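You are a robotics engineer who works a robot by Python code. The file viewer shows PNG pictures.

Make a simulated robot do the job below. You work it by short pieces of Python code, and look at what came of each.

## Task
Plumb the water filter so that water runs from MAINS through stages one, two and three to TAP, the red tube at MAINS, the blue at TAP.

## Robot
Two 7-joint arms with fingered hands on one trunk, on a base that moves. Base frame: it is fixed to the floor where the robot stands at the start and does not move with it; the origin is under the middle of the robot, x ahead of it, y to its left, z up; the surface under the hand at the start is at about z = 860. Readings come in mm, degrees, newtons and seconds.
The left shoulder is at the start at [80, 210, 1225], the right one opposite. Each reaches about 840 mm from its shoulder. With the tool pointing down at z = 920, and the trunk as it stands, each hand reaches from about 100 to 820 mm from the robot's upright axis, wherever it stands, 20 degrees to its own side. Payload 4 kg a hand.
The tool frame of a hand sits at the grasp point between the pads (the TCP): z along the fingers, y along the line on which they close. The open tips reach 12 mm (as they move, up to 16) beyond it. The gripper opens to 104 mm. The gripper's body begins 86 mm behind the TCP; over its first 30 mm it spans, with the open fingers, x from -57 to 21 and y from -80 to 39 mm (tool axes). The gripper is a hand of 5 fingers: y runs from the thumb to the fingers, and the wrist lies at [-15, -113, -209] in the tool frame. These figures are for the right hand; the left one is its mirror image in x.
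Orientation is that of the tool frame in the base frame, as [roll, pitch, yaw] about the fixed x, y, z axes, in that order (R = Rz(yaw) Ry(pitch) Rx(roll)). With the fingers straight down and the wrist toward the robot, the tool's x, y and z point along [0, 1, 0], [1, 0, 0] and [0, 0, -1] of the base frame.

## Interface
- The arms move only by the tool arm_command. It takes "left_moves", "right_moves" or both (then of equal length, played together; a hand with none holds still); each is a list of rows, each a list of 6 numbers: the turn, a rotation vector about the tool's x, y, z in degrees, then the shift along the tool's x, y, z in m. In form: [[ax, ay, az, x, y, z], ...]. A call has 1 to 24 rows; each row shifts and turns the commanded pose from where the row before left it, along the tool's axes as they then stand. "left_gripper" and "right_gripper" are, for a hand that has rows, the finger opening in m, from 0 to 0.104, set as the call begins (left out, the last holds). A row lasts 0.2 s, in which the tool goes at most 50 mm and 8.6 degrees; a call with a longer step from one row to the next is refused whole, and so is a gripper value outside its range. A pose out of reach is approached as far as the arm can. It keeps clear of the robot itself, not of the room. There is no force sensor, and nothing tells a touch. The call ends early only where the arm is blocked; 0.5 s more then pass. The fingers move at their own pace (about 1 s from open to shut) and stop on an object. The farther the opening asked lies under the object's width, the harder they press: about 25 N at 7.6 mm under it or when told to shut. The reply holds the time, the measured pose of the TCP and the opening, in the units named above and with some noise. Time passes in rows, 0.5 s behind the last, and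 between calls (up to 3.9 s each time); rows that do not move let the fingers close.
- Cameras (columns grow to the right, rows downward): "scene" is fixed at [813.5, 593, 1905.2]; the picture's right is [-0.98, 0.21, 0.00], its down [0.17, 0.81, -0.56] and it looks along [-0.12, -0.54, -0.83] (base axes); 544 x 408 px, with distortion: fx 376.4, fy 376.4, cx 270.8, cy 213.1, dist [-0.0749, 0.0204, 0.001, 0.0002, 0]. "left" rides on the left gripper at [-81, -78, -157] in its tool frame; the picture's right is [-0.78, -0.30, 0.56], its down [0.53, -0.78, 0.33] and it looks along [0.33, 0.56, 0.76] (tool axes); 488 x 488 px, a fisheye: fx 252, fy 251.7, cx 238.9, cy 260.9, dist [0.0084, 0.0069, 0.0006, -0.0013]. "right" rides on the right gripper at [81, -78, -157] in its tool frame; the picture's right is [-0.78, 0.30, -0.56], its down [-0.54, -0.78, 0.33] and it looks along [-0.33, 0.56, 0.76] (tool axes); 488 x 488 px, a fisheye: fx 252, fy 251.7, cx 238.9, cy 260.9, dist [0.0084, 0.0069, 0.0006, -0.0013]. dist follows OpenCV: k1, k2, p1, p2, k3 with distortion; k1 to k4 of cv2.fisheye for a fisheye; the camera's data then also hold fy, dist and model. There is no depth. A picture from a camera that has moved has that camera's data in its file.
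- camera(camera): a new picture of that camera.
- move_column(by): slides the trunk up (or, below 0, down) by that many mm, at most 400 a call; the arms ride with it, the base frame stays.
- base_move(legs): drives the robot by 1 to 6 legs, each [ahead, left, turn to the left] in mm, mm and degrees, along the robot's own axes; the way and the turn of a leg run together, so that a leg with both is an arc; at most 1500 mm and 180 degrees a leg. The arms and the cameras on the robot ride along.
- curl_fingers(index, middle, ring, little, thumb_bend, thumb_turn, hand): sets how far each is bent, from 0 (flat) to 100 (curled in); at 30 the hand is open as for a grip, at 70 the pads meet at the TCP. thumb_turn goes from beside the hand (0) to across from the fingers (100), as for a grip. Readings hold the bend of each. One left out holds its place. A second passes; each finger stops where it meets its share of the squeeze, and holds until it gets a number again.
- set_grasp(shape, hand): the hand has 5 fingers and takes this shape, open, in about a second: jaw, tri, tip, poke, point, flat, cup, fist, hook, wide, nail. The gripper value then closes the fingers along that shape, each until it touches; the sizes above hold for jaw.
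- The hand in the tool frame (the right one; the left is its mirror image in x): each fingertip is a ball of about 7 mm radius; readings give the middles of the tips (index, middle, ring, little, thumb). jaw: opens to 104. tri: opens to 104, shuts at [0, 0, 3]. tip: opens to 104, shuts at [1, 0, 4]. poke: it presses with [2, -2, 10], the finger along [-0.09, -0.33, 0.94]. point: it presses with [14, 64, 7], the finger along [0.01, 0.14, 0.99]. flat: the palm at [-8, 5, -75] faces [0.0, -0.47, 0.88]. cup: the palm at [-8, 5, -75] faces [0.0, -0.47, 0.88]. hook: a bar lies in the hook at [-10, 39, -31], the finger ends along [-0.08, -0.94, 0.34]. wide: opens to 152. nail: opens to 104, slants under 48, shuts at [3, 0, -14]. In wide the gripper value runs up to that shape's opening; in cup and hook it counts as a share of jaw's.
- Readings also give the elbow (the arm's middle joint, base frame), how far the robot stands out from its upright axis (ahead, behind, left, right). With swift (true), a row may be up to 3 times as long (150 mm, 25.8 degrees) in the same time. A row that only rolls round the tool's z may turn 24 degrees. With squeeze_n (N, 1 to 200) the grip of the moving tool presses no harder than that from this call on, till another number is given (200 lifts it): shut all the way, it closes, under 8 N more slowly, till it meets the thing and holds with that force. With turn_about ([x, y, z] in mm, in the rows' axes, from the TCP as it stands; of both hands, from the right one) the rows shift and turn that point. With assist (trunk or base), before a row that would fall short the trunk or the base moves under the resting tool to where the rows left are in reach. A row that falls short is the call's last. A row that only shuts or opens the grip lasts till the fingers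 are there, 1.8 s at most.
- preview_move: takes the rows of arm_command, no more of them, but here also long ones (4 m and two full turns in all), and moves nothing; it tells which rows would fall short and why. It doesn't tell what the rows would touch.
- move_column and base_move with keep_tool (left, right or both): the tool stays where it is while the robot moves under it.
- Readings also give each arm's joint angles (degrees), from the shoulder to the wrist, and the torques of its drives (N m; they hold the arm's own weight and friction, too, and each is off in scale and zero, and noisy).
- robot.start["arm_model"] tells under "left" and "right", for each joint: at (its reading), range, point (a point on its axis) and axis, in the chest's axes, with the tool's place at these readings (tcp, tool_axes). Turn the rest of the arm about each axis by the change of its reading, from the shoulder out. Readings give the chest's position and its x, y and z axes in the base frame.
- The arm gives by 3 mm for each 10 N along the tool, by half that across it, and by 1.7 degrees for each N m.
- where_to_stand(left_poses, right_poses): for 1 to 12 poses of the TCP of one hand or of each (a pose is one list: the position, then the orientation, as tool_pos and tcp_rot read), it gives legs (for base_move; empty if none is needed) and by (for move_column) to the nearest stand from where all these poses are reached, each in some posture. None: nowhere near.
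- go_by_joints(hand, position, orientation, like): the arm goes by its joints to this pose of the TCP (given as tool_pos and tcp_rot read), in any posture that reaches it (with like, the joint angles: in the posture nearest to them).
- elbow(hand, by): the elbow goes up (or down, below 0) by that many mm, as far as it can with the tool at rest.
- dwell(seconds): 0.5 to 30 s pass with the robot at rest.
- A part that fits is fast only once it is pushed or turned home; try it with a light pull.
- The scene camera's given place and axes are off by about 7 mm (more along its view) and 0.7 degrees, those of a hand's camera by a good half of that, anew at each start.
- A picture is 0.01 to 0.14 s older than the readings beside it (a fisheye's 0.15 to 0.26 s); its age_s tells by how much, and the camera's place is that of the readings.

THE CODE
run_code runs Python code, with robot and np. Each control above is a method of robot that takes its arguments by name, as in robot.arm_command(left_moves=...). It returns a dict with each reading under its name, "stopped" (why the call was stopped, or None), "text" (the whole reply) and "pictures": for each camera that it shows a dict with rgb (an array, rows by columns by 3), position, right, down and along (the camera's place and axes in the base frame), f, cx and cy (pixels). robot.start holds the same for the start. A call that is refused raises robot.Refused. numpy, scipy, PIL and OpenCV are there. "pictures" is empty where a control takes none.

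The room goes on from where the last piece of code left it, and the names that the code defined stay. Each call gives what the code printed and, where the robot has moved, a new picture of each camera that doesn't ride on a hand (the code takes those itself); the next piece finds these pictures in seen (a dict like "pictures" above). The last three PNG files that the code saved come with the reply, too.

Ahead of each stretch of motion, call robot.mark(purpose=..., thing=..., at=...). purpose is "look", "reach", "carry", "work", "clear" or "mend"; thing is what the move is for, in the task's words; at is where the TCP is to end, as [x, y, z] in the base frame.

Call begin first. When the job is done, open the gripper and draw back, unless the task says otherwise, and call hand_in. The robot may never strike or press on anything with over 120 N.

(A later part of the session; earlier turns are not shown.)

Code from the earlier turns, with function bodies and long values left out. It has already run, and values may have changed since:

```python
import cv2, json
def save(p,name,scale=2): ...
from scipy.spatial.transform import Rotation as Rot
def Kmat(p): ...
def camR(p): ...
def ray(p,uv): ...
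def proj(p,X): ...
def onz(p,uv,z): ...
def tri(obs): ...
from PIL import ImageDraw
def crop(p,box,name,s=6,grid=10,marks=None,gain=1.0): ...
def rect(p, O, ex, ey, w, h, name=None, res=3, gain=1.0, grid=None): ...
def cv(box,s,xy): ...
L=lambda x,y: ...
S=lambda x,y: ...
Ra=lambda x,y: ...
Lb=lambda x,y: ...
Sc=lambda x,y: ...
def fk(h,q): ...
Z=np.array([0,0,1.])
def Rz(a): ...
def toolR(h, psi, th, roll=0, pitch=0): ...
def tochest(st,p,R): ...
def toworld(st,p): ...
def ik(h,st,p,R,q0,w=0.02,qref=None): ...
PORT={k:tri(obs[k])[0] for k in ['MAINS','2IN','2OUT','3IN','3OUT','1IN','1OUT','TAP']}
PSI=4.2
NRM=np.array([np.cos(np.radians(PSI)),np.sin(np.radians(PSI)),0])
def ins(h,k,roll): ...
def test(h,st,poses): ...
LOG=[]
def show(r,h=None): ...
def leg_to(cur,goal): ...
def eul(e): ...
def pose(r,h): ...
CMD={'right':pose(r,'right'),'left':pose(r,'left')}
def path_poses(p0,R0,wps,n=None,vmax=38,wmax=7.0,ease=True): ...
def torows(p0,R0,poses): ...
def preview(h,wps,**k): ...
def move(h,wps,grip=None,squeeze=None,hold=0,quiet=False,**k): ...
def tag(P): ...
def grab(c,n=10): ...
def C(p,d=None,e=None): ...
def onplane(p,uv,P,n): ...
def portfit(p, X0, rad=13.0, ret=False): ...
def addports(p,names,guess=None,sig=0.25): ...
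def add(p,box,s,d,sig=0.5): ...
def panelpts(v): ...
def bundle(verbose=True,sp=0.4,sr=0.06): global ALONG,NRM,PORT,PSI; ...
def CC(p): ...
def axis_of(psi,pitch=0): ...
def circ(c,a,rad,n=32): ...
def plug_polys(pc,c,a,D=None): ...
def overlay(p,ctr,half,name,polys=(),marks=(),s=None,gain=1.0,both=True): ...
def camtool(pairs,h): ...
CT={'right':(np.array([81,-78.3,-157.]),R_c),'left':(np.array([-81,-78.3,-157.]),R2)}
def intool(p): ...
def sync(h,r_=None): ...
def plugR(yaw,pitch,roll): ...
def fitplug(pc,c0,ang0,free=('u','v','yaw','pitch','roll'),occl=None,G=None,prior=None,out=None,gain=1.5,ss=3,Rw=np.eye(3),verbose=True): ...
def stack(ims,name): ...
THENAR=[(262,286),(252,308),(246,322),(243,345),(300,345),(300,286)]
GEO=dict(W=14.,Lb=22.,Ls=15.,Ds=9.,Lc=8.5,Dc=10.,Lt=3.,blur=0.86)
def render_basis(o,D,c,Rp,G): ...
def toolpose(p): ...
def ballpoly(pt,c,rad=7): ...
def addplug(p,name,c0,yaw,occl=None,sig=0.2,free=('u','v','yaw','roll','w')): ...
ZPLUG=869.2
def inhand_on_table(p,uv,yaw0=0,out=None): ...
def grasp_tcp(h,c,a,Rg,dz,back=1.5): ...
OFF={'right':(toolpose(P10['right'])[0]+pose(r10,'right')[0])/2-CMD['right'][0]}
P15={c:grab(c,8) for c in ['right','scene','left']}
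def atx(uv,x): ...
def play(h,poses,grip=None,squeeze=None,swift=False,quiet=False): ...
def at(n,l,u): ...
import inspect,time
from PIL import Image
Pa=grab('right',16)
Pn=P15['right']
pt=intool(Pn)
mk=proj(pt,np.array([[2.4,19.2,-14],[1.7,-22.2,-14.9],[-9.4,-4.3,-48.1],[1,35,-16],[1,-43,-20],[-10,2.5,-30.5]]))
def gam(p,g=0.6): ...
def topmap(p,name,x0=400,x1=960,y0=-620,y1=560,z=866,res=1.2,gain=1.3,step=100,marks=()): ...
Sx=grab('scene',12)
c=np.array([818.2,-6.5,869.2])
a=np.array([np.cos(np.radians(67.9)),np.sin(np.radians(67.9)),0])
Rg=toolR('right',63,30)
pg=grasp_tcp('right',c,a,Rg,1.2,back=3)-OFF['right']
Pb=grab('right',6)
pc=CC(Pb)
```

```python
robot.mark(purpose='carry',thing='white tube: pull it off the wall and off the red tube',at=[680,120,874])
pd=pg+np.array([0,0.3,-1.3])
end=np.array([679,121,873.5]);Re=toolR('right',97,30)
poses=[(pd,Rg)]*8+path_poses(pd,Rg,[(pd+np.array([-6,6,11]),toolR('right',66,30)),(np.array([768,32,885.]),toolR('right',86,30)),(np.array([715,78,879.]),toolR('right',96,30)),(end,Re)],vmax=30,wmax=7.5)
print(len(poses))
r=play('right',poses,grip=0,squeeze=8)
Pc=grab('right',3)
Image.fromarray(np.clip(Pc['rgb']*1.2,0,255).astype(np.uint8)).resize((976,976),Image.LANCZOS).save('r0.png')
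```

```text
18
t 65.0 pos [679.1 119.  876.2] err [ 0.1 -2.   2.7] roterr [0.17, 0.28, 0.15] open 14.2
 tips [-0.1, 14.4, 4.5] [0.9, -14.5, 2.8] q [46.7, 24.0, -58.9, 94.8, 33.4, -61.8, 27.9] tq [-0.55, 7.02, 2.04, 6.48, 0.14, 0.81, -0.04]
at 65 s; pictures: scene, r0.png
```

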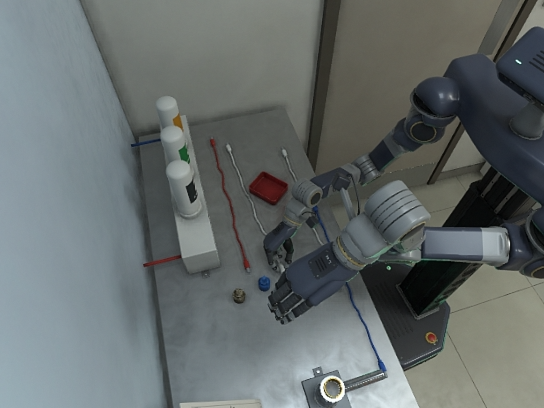

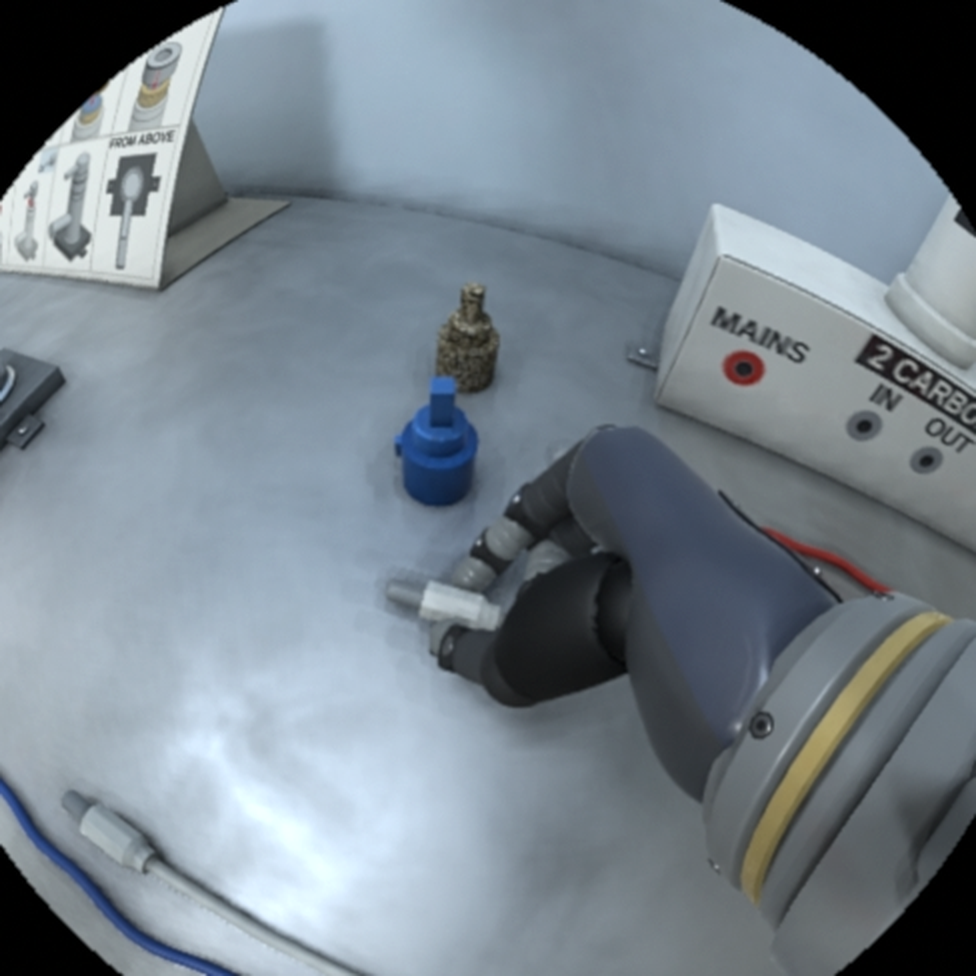

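```python
NAIL={'right':np.array([2,-1.5,-14.5]),'left':np.array([-2,-1.5,-14.5])}
def hv(psi): return np.array([np.cos(np.radians(psi)),np.sin(np.radians(psi)),0])
def npose(h,pinch,psi,tilt=0,roll=0):
    R=toolR(h,psi,tilt,roll);return np.array(pinch,float)-R@NAIL[h],R
def npick(h,nm,x,y,psi,back=6): return (nm,)+npose(h,np.array([x,y,ZPLUG])-back*hv(psi),psi)
def nins(h,k,roll,d=17,tilt=4): return (k+'/%d/%d'%(roll,d),)+npose(h,PORT[k]-d*NRM,PSI,tilt,roll)
h='right'
P_=[npick(h,'redL',779.3,87,95.3),nins(h,'MAINS',25,90),nins(h,'MAINS',25),npick(h,'W1L',700,80,95),nins(h,'2IN',14,90),nins(h,'2IN',14),npick(h,'W2L',526,198,94),nins(h,'2OUT',41,90),nins(h,'2OUT',41),nins(h,'2OUT',-5),nins(h,'3OUT',41),nins(h,'3OUT',-5)]
for st in [(150,130,25,1225),(150,130,25,1150),(150,60,35,1180)]:
    test(h,st,P_)
print(LOG[-1]['text'])
```

```text
stand (150, 130, 25, 1225)
  redL err 0.0 q [ 54.  34. -61.  88.  12. -72.  30.] d 405 elb [ 441. -119.  973.] wr [ 670.   54. 1064.]
  MAINS/25/90 err 0.0 q [  41.   47.  -43.   77.   19. -113.  112.] d 446 elb [ 504.  -99. 1010.] wr [ 738.   44. 1133.]
  MAINS/25/17 err 0.0 q [ 39.  64. -58.  54.  38. -99. 115.] d 518 elb [ 560. -109. 1085.] wr [ 811.   49. 1133.]
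  W1L err 0.0 q [ 75.  46. -96. 105.  17. -73.  53.] d 334 elb [ 432. -204. 1017.] wr [ 590.   47. 1064.]
  2IN/14/90 err 0.0 q [  60.   63.  -76.   77.   38. -105.  120.] d 446 elb [ 514. -193. 1085.] wr [ 741.   -1. 1126.]
  2IN/14/17 err 0.0 q [ 49.  73. -82.  54.  49. -93. 117.] d 518 elb [ 562. -159. 1137.] wr [ 814.    4. 1126.]
  W2L err 0.0 q [  43.   47. -112.  118.    7. -101.   98.] d 275 elb [ 517. -114. 1029.] wr [ 416.  167. 1064.]
  2OUT/41/90 err 0.0 q [ 76.  71. -83.  68.  73. -86. 104.] d 476 elb [ 470. -259. 1126.] wr [ 754. -161. 1130.]
  2OUT/41/17 err 0.0 q [ 60.  74. -77.  43.  74. -84.  94.] d 543 elb [ 531. -209. 1140.] wr [ 827. -155. 1130.]
  2OUT/-5/17 err 0.0 q [ 47.  72. -87.  51.  35. -97. 117.] d 525 elb [ 566. -150. 1134.] wr [ 813.   15. 1094.]
  3OUT/41/17 err 0.0 q [ 53.  80. -57.   3.  62. -81.  62.] d 599 elb [ 560. -178. 1163.] wr [ 837. -290. 1130.]
  3OUT/-5/17 err 0.0 q [ 57.  68. -73.  44.  20. -87.  99.] d 541 elb [ 531. -188. 1107.] wr [ 824. -120. 1094.]
stand (150, 130, 25, 1150)
  redL err 0.0 q [ 57.  50. -68.  94.  25. -81.  39.] d 381 elb [ 490. -160.  953.] wr [ 670.   54. 1064.]
  MAINS/25/90 err 0.0 q [ 55.  88. -91.  79.  77. -95. 136.] d 437 elb [ 556. -195. 1139.] wr [ 738.   44. 1133.]
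  MAINS/25/17 err 0.0 q [ 45.  87. -90.  57.  76. -93. 124.] d 510 elb [ 583. -147. 1138.] wr [ 811.   49. 1133.]
  W1L err 0.0 q [ 69.  71. -98. 111.  36. -75.  68.] d 305 elb [ 499. -239. 1057.] wr [ 590.   47. 1064.]
  2IN/14/90 err 0.0 q [ 61.  91. -97.  80.  73. -95. 131.] d 436 elb [ 538. -220. 1161.] wr [ 741.   -1. 1126.]
  2IN/14/17 err 0.0 q [ 50.  88. -93.  57.  68. -95. 119.] d 509 elb [ 571. -171. 1142.] wr [ 814.    4. 1126.]
  W2L err 0.0 q [  28.   82. -110.  126.   41.  -99.  123.] d 239 elb [ 604.  -61. 1118.] wr [ 416.  167. 1064.]
  2OUT/41/90 err 0.0 q [ 77.  85. -87.  71.  87. -87. 106.] d 467 elb [ 475. -274. 1123.] wr [ 754. -161. 1130.]
  2OUT/41/17 err 0.0 q [ 62.  84. -81.  47.  83. -89.  97.] d 535 elb [ 534. -221. 1116.] wr [ 827. -155. 1130.]
  2OUT/-5/17 err 0.0 q [  48.   86.  -96.   56.   51. -100.  119.] d 511 elb [ 574. -163. 1131.] wr [ 813.   15. 1094.]
  3OUT/41/17 err 0.0 q [ 57.  85. -67.  13.  71. -89.  68.] d 592 elb [ 549. -202. 1119.] wr [ 837. -290. 1130.]
  3OUT/-5/17 err 0.0 q [ 60.  80. -83.  50.  36. -92. 100.] d 528 elb [ 538. -212. 1096.] wr [ 824. -120. 1094.]
stand (150, 60, 35, 1180)
  redL err 0.0 q [ 59.  39. -63.  95.  13. -82.  39.] d 377 elb [ 493. -157.  943.] wr [ 670.   54. 1064.]
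  MAINS/25/90 err 0.0 q [  61.   74.  -82.   83.   63. -103.  141.] d 423 elb [ 583. -211. 1098.] wr [ 738.   44. 1133.]
  MAINS/25/17 err 0.0 q [ 52.  83. -89.  62.  72. -93. 132.] d 495 elb [ 611. -175. 1145.] wr [ 811.   49. 1133.]
  W1L err 0.0 q [  72.   67. -103.  111.   28.  -77.   78.] d 306 elb [ 544. -250. 1070.] wr [ 590.   47. 1064.]
  2IN/14/90 err 0.0 q [ 68.  88. -99.  84.  71. -96. 140.] d 418 elb [ 573. -246. 1171.] wr [ 741.   -1. 1126.]
  2IN/14/17 err 0.0 q [ 58.  85. -95.  63.  67. -95. 128.] d 491 elb [ 599. -203. 1157.] wr [ 814.    4. 1126.]
  W2L err 0.0 q [  27.   76. -111.  118.   38. -101.  127.] d 275 elb [ 625.  -43. 1116.] wr [ 416.  167. 1064.]
  2OUT/41/90 err 0.0 q [ 88.  81. -90.  80.  84. -84. 115.] d 435 elb [ 496. -315. 1134.] wr [ 754. -161. 1130.]
  2OUT/41/17 err 0.0 q [ 74.  80. -84.  58.  81. -86. 107.] d 505 elb [ 548. -269. 1126.] wr [ 826. -155. 1130.]
  2OUT/-5/17 err 0.0 q [  56.   84. -100.   61.   54. -102.  128.] d 496 elb [ 604. -193. 1152.] wr [ 813.   15. 1094.]
  3OUT/41/17 err 0.0 q [ 77.  80. -76.  38.  77. -88.  83.] d 554 elb [ 536. -280. 1122.] wr [ 837. -290. 1130.]
  3OUT/-5/17 err 0.0 q [ 71.  78. -90.  59.  39. -95. 110.] d 502 elb [ 558. -257. 1121.] wr [ 824. -120. 1094.]
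t: 65.0
left_tool_pos: [698.9, 354.2, 1267.8]
left_tcp_rot: [180.0, -0.1, 99.8]
left_opening: 103.9
left_shape: jaw
left_bend: [30.0, 30.0, 30.0, 30.0, 30.0, 97.0]
left_fingertips: [[-6.2, 57.9, 3.0], [11.3, 59.7, 3.9], [27.8, 59.2, -0.1], [43.2, 57.4, -19.3], [-0.4, -59.6, 1.7]]
left_joint angles: [-24.9, 91.7, 22.8, 67.0, -36.8, -113.4, -10.7]
left_joint torques: [0.59, 17.9, -2.7, 1.66, 0.17, 1.34, 0.16]
left_elbow: [465.7, 267.1, 1215.8]
right_tool_pos: [679.1, 119.0, 876.2]
right_tcp_rot: [-179.7, -30.2, 97.0]
right_opening: 14.2
right_shape: tip
right_bend: [65.0, 98.0, 99.0, 100.0, 65.0, 100.0]
right_fingertips: [[-0.1, 14.4, 4.5], [-7.4, -2.3, -55.2], [-24.7, -5.6, -62.2], [-36.3, -6.5, -66.6], [0.9, -14.5, 2.8]]
right_joint angles: [46.7, 24.0, -58.9, 94.8, 33.4, -61.8, 27.9]
right_joint torques: [-0.55, 7.02, 2.04, 6.48, 0.14, 0.81, -0.04]
right_elbow: [327.6, -143.3, 946.4]
right joints allow a turn about the tool's z of: [160.0, -170.0]
trunk travel left (down, up): [-600.0, 240.0]
robot x, y, heading: [136.1, 131.5, 9.8]
stands out: [671.0, 270.0, 295.0, 368.0]
chest position: [137.7, 131.4, 1224.3]
chest axes: [[0.9853, 0.1708, -0.0028], [-0.1708, 0.9853, 0.0006], [0.0029, -0.0001, 1.0]]
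at 65 s; pictures: none, as the robot has not moved
```

```python
h='right'
hov=(np.array([745,70,962.]),toolR('right',92,14))
robot.mark(purpose='clear',thing='white tube, left plug',at=hov[0].tolist())
p0,R0=CMD[h]
poses=[(p0-Z*1.5,R0),(p0-Z*1.5,R0)]+path_poses(p0-Z*1.5,R0,[(p0+np.array([0,-6,24]),R0),(np.array([700,95,940.]),toolR('right',95,22)),hov],vmax=36)
r=play(h,poses,grip=30)
robot.mark(purpose='reach',thing='red tube, left plug',at=[779,80,855])
cur=r['robot x, y, heading'];leg=leg_to(cur,(153,122,26));print(leg)
r=robot.base_move(legs=[leg],keep_tool='right');LOG.append(r);print(r['text'])
r=robot.set_grasp(shape='nail',hand='right');LOG.append(r);print(r['right_tool_pos'],r['right_tcp_rot'],r['right_shape'])
Pd=grab('right',12)
Image.fromarray(np.clip(Pd['rgb']*1.2,0,255).astype(np.uint8)).resize((976,976),Image.LANCZOS).save('r0.png')
```

```text
t 67.6 pos [746.   68.4 962.3] err [ 1.  -1.6  0.3] roterr [0.0, -0.1, 0.28] open 30.1
 tips [-0.6, 22.5, 4.1] [0.2, -23.5, 3.4] q [36.9, 48.2, -54.6, 91.2, 30.9, -78.7, 39.4] tq [-0.62, 10.57, 3.09, 4.14, -0.31, 0.79, -0.14]
[13.206002701753746, -14.28199937881653, 16.2]
t: 70.6
left_tool_pos: [631.8, 492.1, 1269.6]
left_tcp_rot: [-179.9, -0.1, 116.1]
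left_opening: 103.9
left_shape: jaw
left_bend: [30.0, 30.0, 30.0, 30.0, 30.0, 97.0]
left_fingertips: [[-6.2, 57.9, 3.0], [11.3, 59.7, 3.9], [27.8, 59.2, -0.1], [43.2, 57.4, -19.3], [-0.4, -59.6, 1.7]]
left_joint angles: [-24.9, 91.7, 22.8, 67.0, -36.8, -113.4, -10.8]
left_joint torques: [0.24, 17.95, -2.78, 1.72, 0.22, 1.44, 0.16]
left_elbow: [431.5, 339.8, 1217.1]
right_tool_pos: [745.3, 67.5, 961.7]
right_tcp_rot: [-180.0, -14.2, 92.6]
right_opening: 30.1
right_shape: tip
right_bend: [58.0, 93.0, 95.0, 96.0, 59.0, 100.0]
right_fingertips: [[-0.6, 22.5, 4.1], [-9.2, -3.7, -46.9], [-25.2, -7.0, -56.2], [-37.1, -8.3, -61.8], [0.2, -23.5, 3.4]]
right_joint angles: [62.3, 36.7, -53.9, 107.3, 27.5, -86.6, 34.1]
right_joint torques: [-0.58, 8.8, 2.07, 3.81, -0.27, 0.86, -0.07]
right_elbow: [444.7, -146.5, 977.9]
trunk travel left (down, up): [-599.0, 241.0]
robot x, y, heading: [150.9, 120.1, 26.1]
stands out: [671.0, 270.0, 295.0, 434.0]
chest position: [155.1, 121.7, 1224.5]
chest axes: [[0.8987, 0.4386, -0.0024], [-0.4386, 0.8987, 0.0006], [0.0025, 0.0005, 1.0]]
[745.6, 68.8, 961.6] [-179.9, -14.2, 92.3] nail
at 72 s; pictures: scene, r0.png
```

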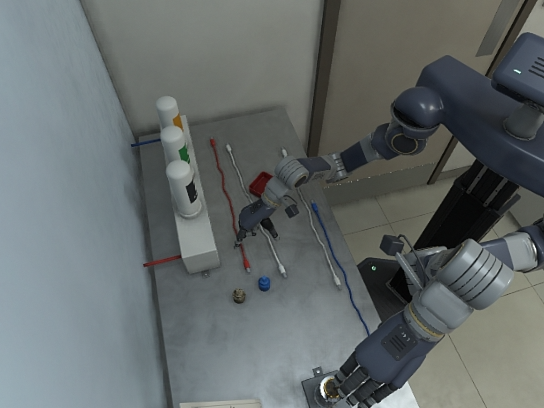

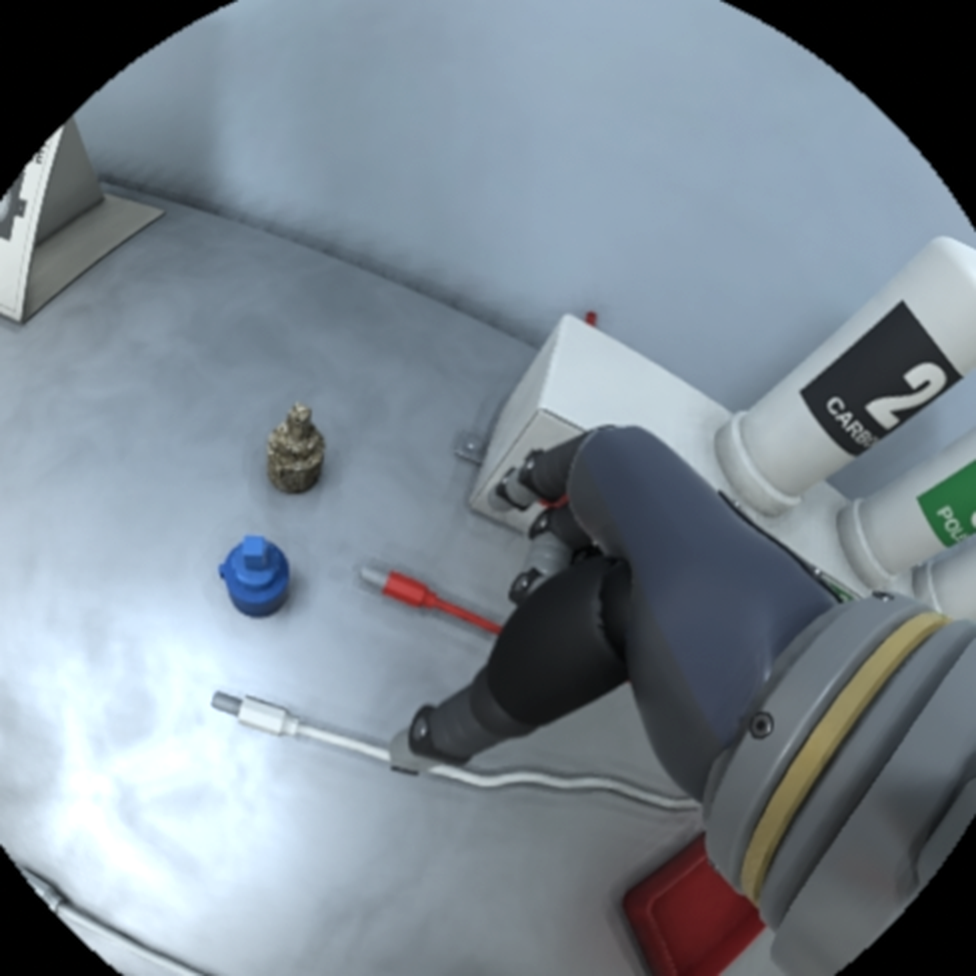

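```python
def resync(h,n=1):
    rs=LOG[-n:];ps=[pose(r_,h) for r_ in rs]
    CMD[h]=(np.mean([p[0] for p in ps],0),Rot.from_matrix([p[1] for p in ps]).mean().as_matrix());OFF[h]=np.zeros(3)
def tcp_now(p):
    # mean tool pose from the readings that came with an averaged picture
    t,R=CT[p['cam']];Rt=camR(p)@R.T;return p['position']-Rt@t,Rt
def fit_table(p,uv,uvtip,out=None,z=None,**k):
    pc=CC(p);z=z or ZPLUG
    c=onz(pc,uv,z);t=onz(pc,uvtip,z);yaw=np.degrees(np.arctan2(*(t-c)[[1,0]]))
    c,Rp,s=fitplug(pc,c,(yaw,0,22.5),free=('u','v','yaw'),G=dict(GEO,W=14.4),out=out,**k)
    o=pc['position'];c=o+(c-o)*(z-o[2])/(c[2]-o[2])
    return c,s['yaw']
out=[]
cR,yR=fit_table(Pd,(203,294),(182,285),out);cW,yW=fit_table(Pd,(131,357),(108,351),out)
print(cR,yR,cW,yW,tcp_now(Pd)[0])
CMD['right']=tcp_now(Pd);OFF['right']=np.zeros(3)
cR=(cR+np.array([779.3,87,ZPLUG]))/2
pg,Rg=npose(h,cR-6*hv(yR),yR)
robot.mark(purpose='reach',thing='red tube, left plug',at=pg.round().tolist())
r=move(h,[(np.array([756,73,940.]),toolR(h,93.5,8)),(pg+np.array([-6,-2,45]),toolR(h,yR,2)),(pg+Z*20,Rg),(pg+Z*7,Rg)],grip=25,vmax=18)
Pe=grab('right',12);pc=CC(Pe)
overlay(Pe,proj(pc,cR),50,'z1.png',polys=plug_polys(pc,cR,hv(yR)),gain=1.4,marks=proj(intool(Pe),np.array([r['right_fingertips'][0],r['right_fingertips'][4]])))
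print(pg,tcp_now(Pe)[0])
```

```text
fit {'u': (1.95, 0.08), 'v': (-0.74, 0.04), 'yaw': (94.85, 0.23)} rms 2.25 it 8 c [780.1  88.2 868.7]
 fit {'u': (0.57, 0.05), 'v': (-0.44, 0.04), 'yaw': (100.35, 0.18)} rms 4.38 it 9 c [678.5 125.6 869.2]
[779.9  88.3 869.2] 94.84785800547627 [678.5 125.6 869.2] 100.35352719220468 [744.6  68.4 961.2]
t 75.0 pos [782.4  80.5 861.8] err [0.6 0.7 0.1] roterr [0.09, 0.11, 0.25] open 26.6
 tips [2.7, 19.9, -13.7] [3.1, -20.8, -16.3] q [55.7, 35.4, -63.1, 90.9, 12.5, -74.5, 33.3] elbow [450.8, -128.2, 976.7] chest [154.6, 121.0, 1224.0]
[781.8  79.8 854.7] [780.8  80.8 862.1]
at 75 s; pictures: scene, z1.png
```

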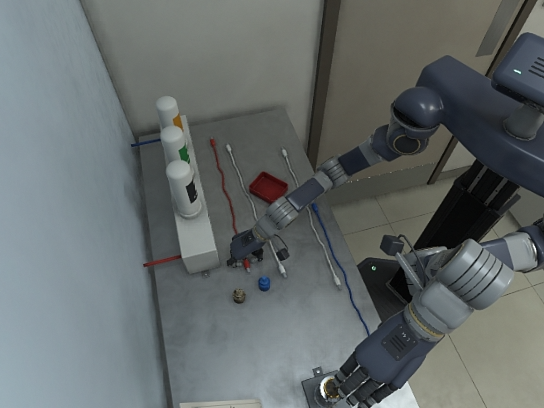

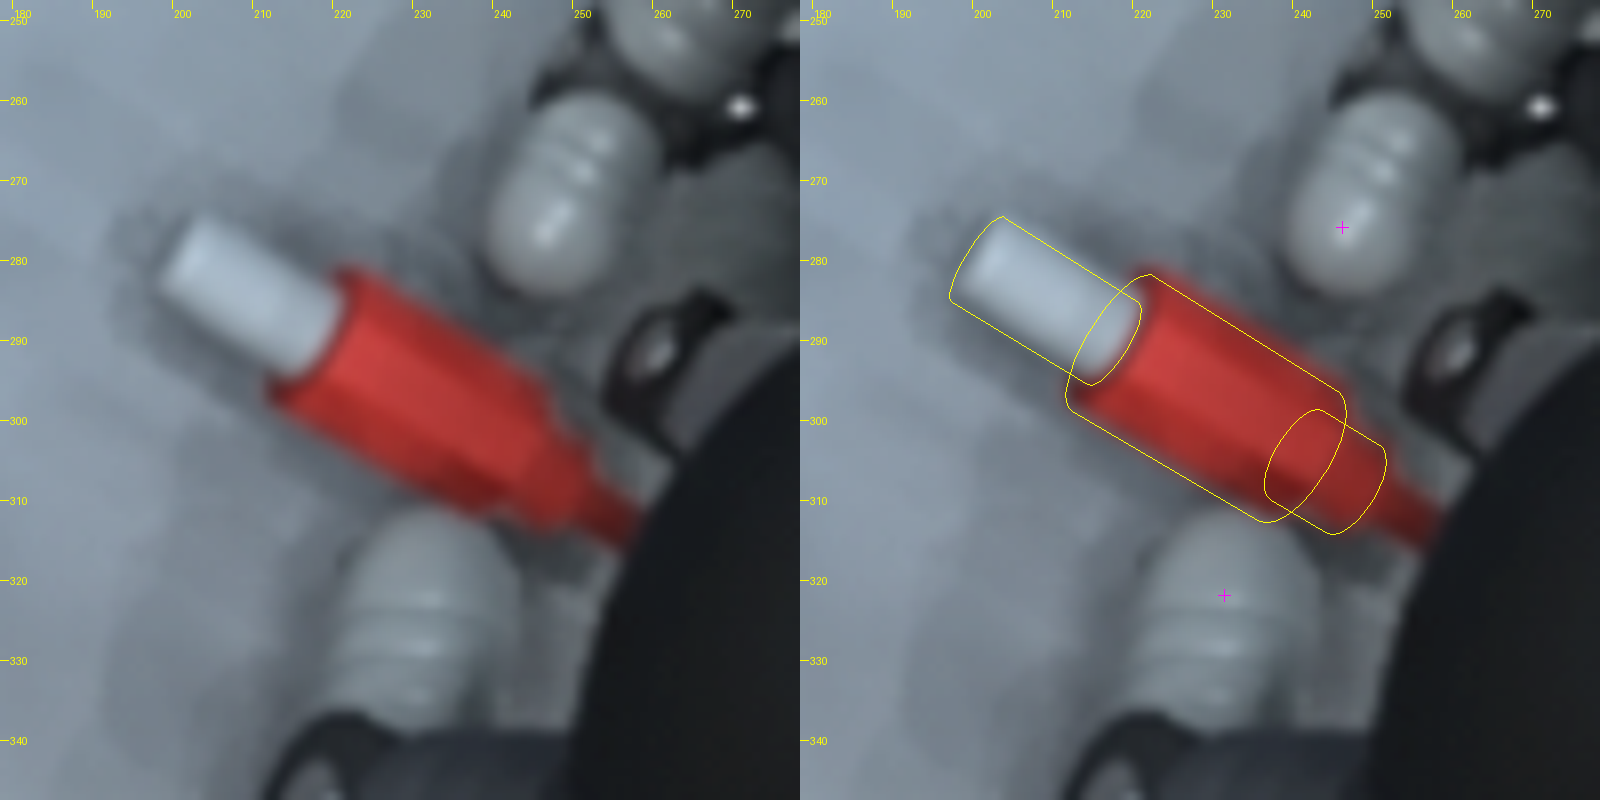

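```python
p0,R0=CMD[h]
r=play(h,[(p0-Z*4.5,R0),(p0-Z*7,R0)])
Pf=grab('right',2);print(tcp_now(Pf)[0])
r=play(h,[CMD[h]],grip=0,squeeze=5)
Pg=grab('right',6);print(tcp_now(Pg)[0]);pc=CC(Pg)
overlay(Pf,proj(pc,cR),50,'z0.png',polys=plug_polys(CC(Pf),cR,hv(yR)),gain=1.4)
overlay(Pg,proj(pc,cR),50,'z1.png',polys=plug_polys(pc,cR,hv(yR)),gain=1.4,marks=proj(intool(Pg),np.array([r['right_fingertips'][0],r['right_fingertips'][4]])))
```

```text
t 75.8 pos [781.4  78.7 857.2] err [-0.4 -1.1  2.5] roterr [0.09, 0.11, 0.25] open 26.6
 tips [2.7, 19.9, -13.7] [3.1, -20.8, -16.3] q [56.0, 34.9, -63.3, 90.2, 12.2, -73.5, 33.1] tq [-0.28, 8.48, 2.18, 5.2, -0.52, 0.71, -0.13]
[781.6  79.3 857. ]
t 77.3 pos [781.3  78.6 857.7] err [-0.5 -1.2  3. ] roterr [0.09, 0.11, 0.25] open 10.5
 tips [4.2, 12.0, -13.5] [3.0, -14.7, -14.4] q [56.0, 34.9, -63.3, 90.3, 12.2, -73.5, 33.1] tq [-0.77, 9.03, 2.68, 5.18, -0.36, 0.54, -0.11]
[781.5  79.3 857.5]
at 77 s; pictures: scene, z0.png, z1.png
```

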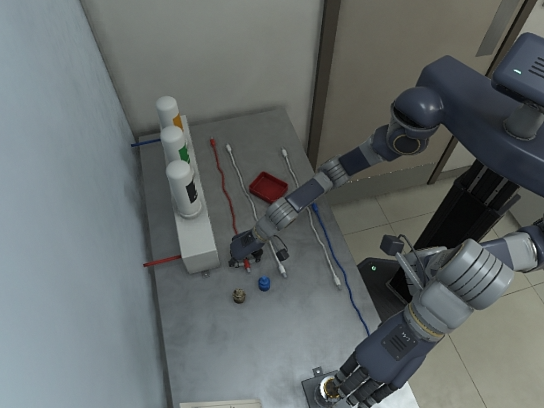

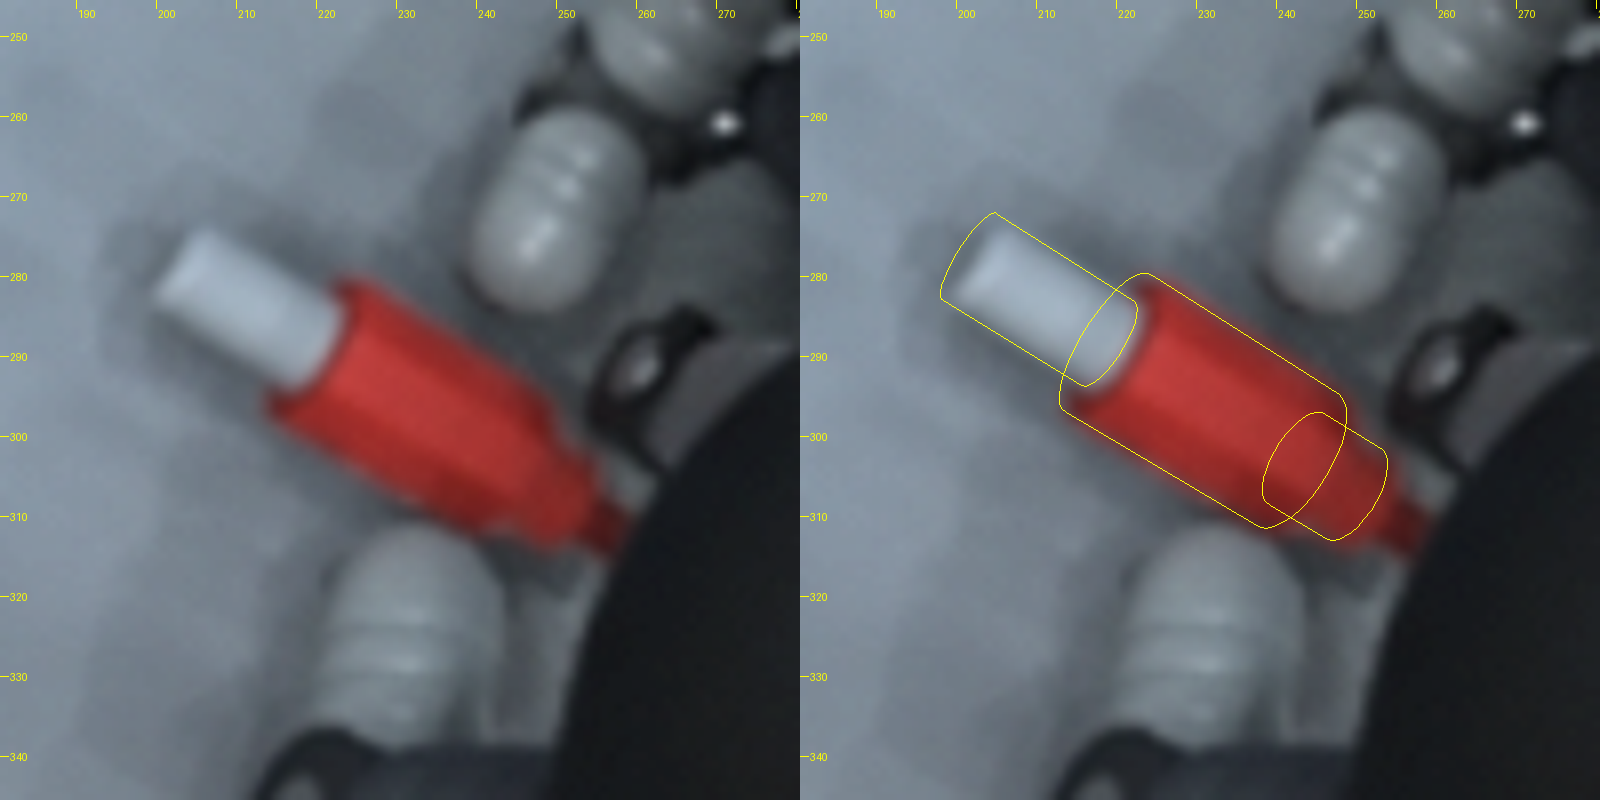

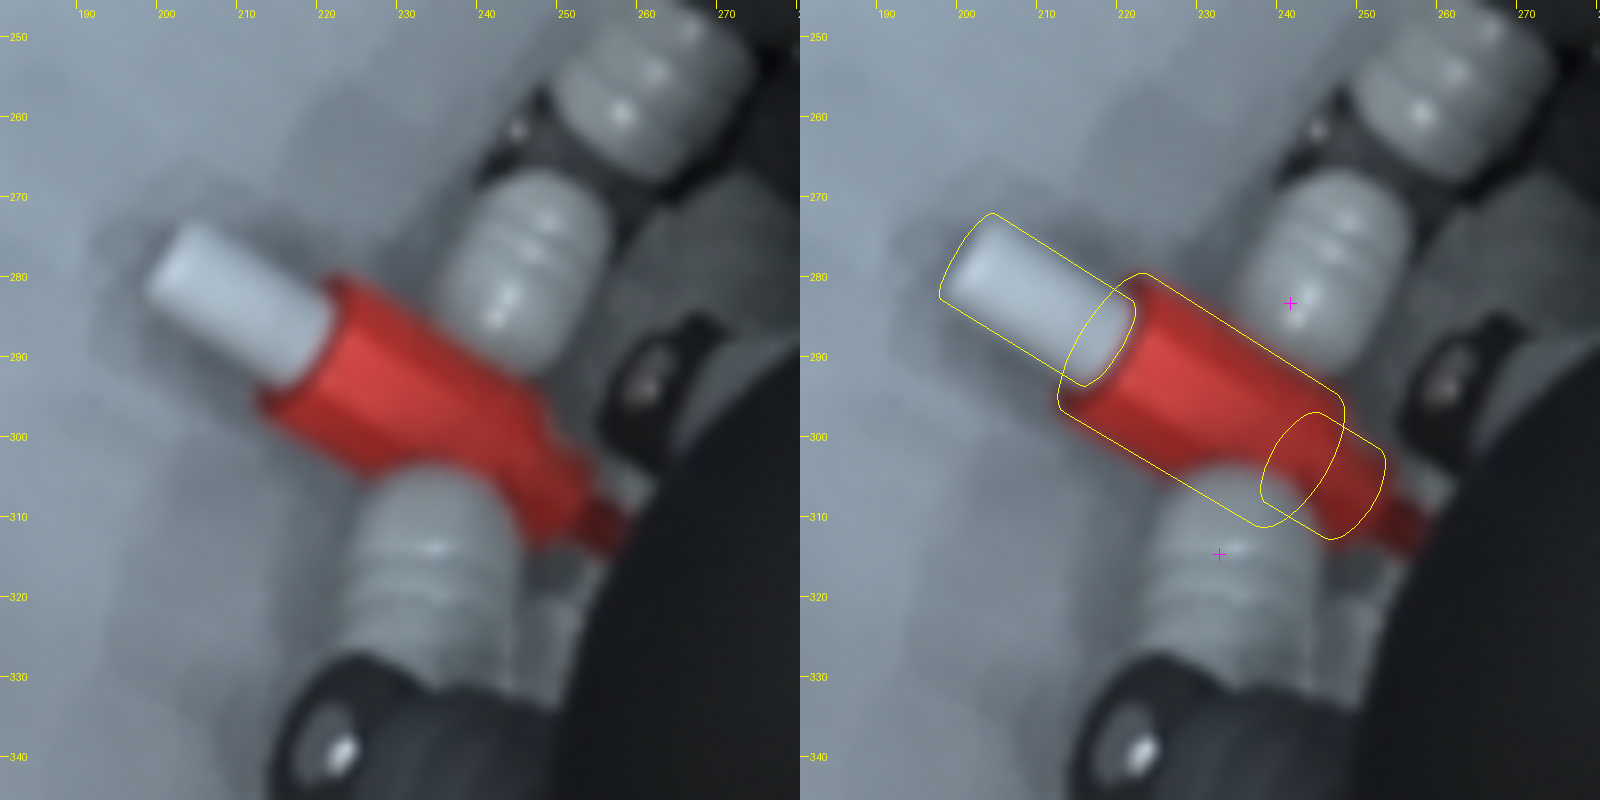

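```python
def inhand(p,c0=None,ang=(0,0,22.5),free=('u','v','yaw','pitch','roll'),tips=None,out=None,h='right',verbose=True,**k):
    pt=intool(p);sg=1 if h=='right' else -1
    Rw=np.array([[sg,0,0],[0,-sg,0],[0,0,-1.]])   # plug frame: x along the plug, z up (= -tool z)
    c0=np.array([sg*8.5,-1.3,-11.7]) if c0 is None else c0
    oc=[]
    if tips is not None:
        th=np.array(tips[4]);oc.append(cv2.convexHull(np.vstack([ballpoly(pt,th,8.2),ballpoly(pt,th+[0,-15,-2],8.2)]).astype(np.float32)).reshape(-1,2))
    oc+=list(k.pop('occl',[]))
    c,Rp,s=fitplug(pt,c0,ang,free=free,occl=oc,G=dict(GEO,W=14.4),Rw=Rw,out=out,verbose=verbose,**k)
    return c,Rp,s
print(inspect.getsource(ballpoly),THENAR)
robot.mark(purpose='carry',thing='red tube to MAINS',at=[840,33,897])
p0,R0=CMD[h]
r=play(h,[(p0+Z*d,R0) for d in (7,15,23,31,39)])
Ph=grab('right',6);print(tcp_now(Ph)[0])
out=[]
f0=inhand(Pg,tips=LOG[-2]['right_fingertips'],out=out,free=('u','v','yaw','roll'),occl=[THENAR])
f1=inhand(Ph,tips=r['right_fingertips'],out=out,occl=[THENAR])
Image.fromarray(np.vstack([o[:,:min(x.shape[1] for x in out)] for o in out])).save('z0.png')
overlay(Ph,(230,296),50,'z1.png',polys=plug_polys(intool(Ph),f0[0],f0[1][:,0]),gain=1.4)
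```

```text
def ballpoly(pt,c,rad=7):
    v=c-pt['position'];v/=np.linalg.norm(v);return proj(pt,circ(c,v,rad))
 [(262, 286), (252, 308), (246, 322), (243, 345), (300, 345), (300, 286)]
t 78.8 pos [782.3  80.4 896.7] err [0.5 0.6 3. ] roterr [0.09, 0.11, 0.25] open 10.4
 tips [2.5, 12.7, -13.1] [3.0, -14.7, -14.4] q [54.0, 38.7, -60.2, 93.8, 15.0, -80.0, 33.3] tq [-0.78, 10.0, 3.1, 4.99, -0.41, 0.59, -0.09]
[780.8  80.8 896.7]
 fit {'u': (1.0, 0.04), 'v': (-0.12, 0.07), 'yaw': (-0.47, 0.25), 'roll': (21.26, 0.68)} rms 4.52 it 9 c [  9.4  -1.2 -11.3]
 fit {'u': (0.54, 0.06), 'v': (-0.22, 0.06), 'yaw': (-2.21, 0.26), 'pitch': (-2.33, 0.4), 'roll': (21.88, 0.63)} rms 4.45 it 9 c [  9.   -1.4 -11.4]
at 79 s; pictures: scene, z0.png, z1.png
```

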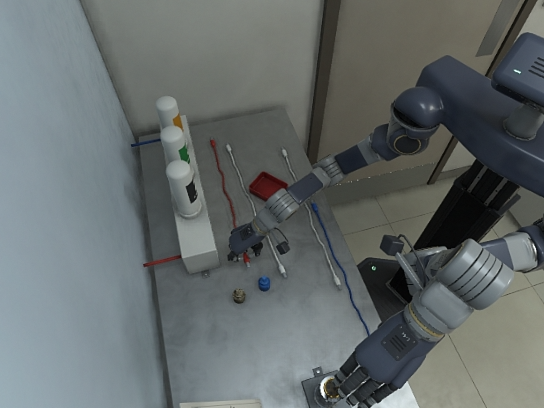

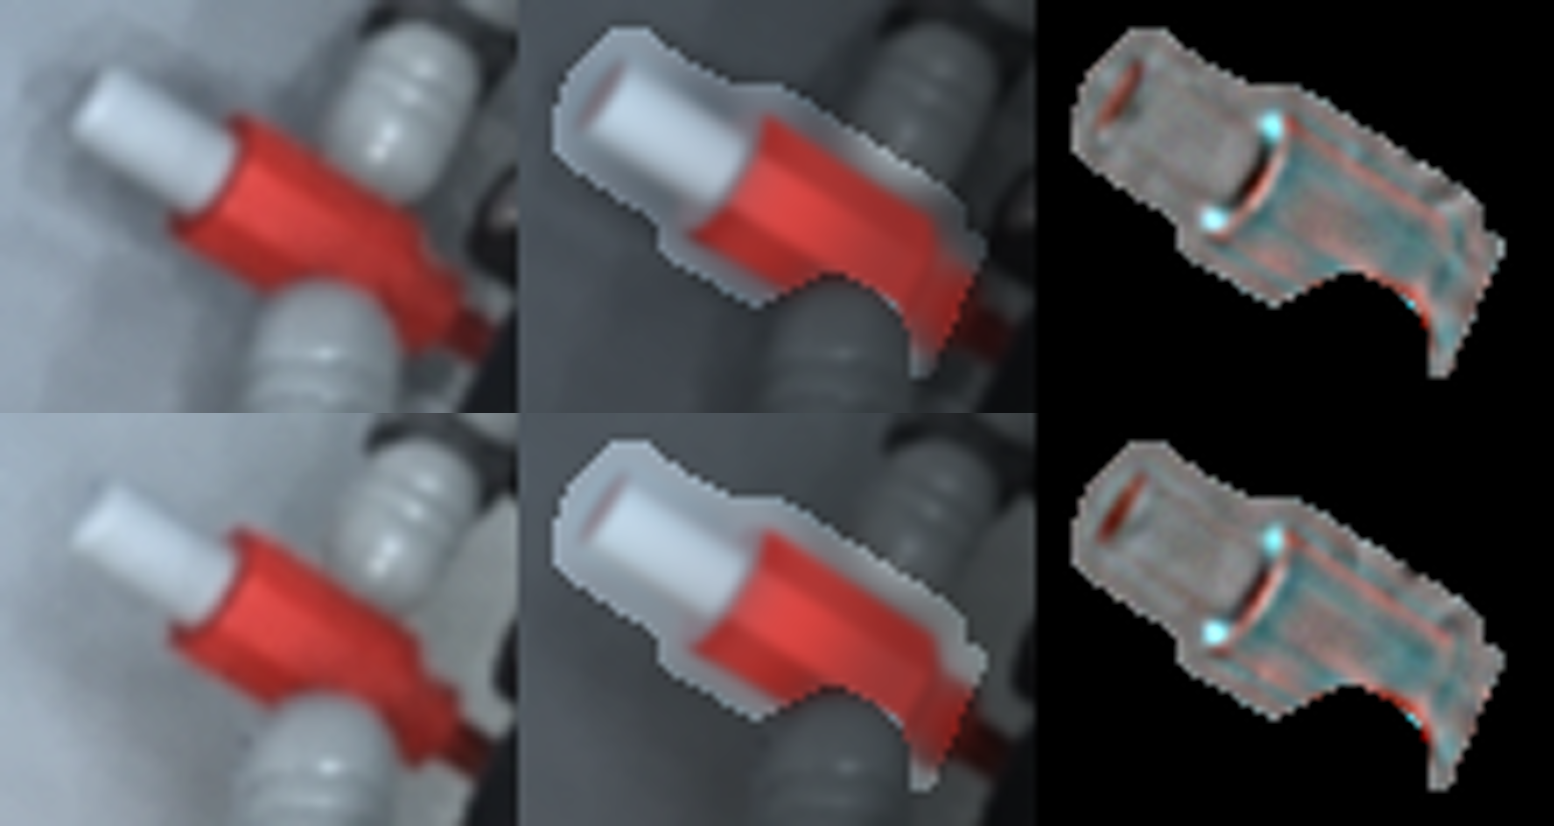

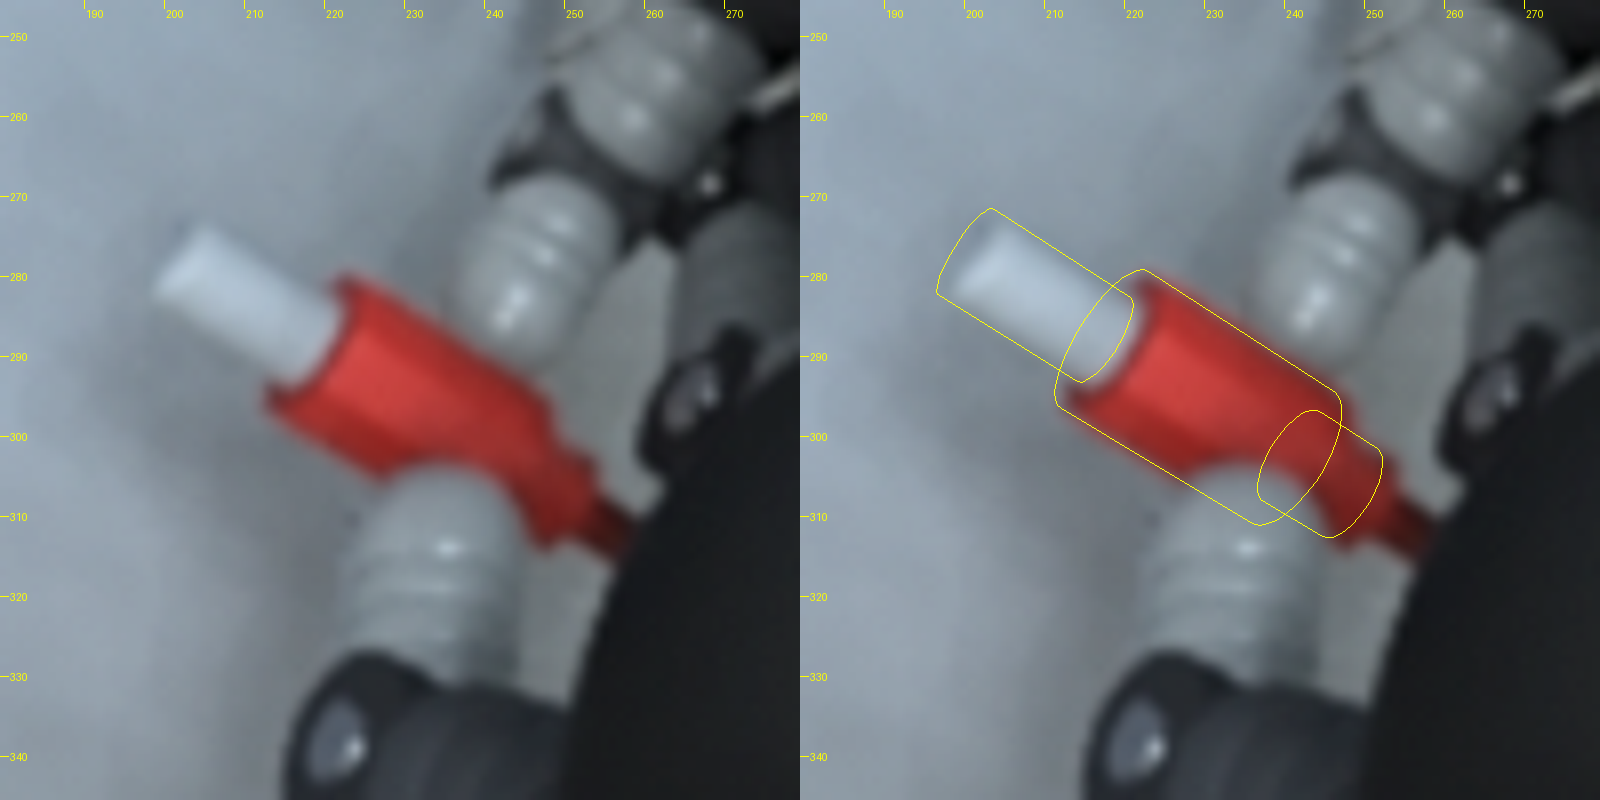

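```python
src=inspect.getsource(render_basis).replace("l=np.full(n,11)","l=np.full(n,13)");exec(src)
def cur(h,p): 
    CMD[h]=tcp_now(p);return CMD[h]
cur(h,Ph)
pm,Rm=npose(h,PORT['MAINS']-84*NRM+Z*1,PSI,10,22)
print(pm)
r=move(h,[(pm,Rm)],vmax=30,wmax=7.5)
Pi=grab('right',14);print(tcp_now(Pi)[0])
out=[]
f0=inhand(Pg,tips=LOG[-3]['right_fingertips'],out=out,free=('u','v','yaw','roll'),occl=[THENAR])
f1=inhand(Ph,c0=f0[0],tips=LOG[-2]['right_fingertips'],out=out,occl=[THENAR])
f2=inhand(Pi,c0=f0[0],tips=r['right_fingertips'],out=out,occl=[THENAR])
def vst(out,name):
    w=max(x.shape[1] for x in out);Image.fromarray(np.vstack([np.pad(o,((0,0),(0,w-o.shape[1]),(0,0))) for o in out])).save(name)
vst(out,'z0.png')
def big(p,name='r0.png',gain=1.2): Image.fromarray(np.clip(p['rgb']*gain,0,255).astype(np.uint8)).resize((976,976),Image.LANCZOS).save(name)
big(Pi)
```

```text
[776.3  30.8 897.9]
t 82.2 pos [777.   29.1 896.1] err [ 0.7 -1.7 -1.8] roterr [-0.01, -0.03, -0.11] open 10.3
 tips [2.5, 12.7, -13.1] [2.0, -13.8, -15.1] q [36.3, 40.1, -34.2, 82.4, 4.8, -112.7, 110.7] elbow [490.9, -75.0, 982.6] chest [155.7, 121.8, 1224.1]
[776.8  28.2 896.2]
 fit {'u': (-0.04, 0.03), 'v': (-0.13, 0.05), 'yaw': (-0.53, 0.2), 'roll': (21.39, 0.54)} rms 3.23 it 4 c [  8.5  -1.4 -11.7]
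 fit {'u': (-0.08, 0.04), 'v': (-0.04, 0.04), 'yaw': (-1.01, 0.22), 'pitch': (-0.78, 0.32), 'roll': (21.48, 0.5)} rms 3.10 it 5 c [  8.4  -1.5 -11.7]
 fit {'u': (0.13, 0.05), 'v': (-1.11, 0.03), 'yaw': (4.86, 0.2), 'pitch': (-7.61, 0.4), 'roll': (22.17, 0.49)} rms 4.02 it 9 c [  8.6  -2.4 -11.1]
at 83 s; pictures: scene, z0.png, r0.png
```

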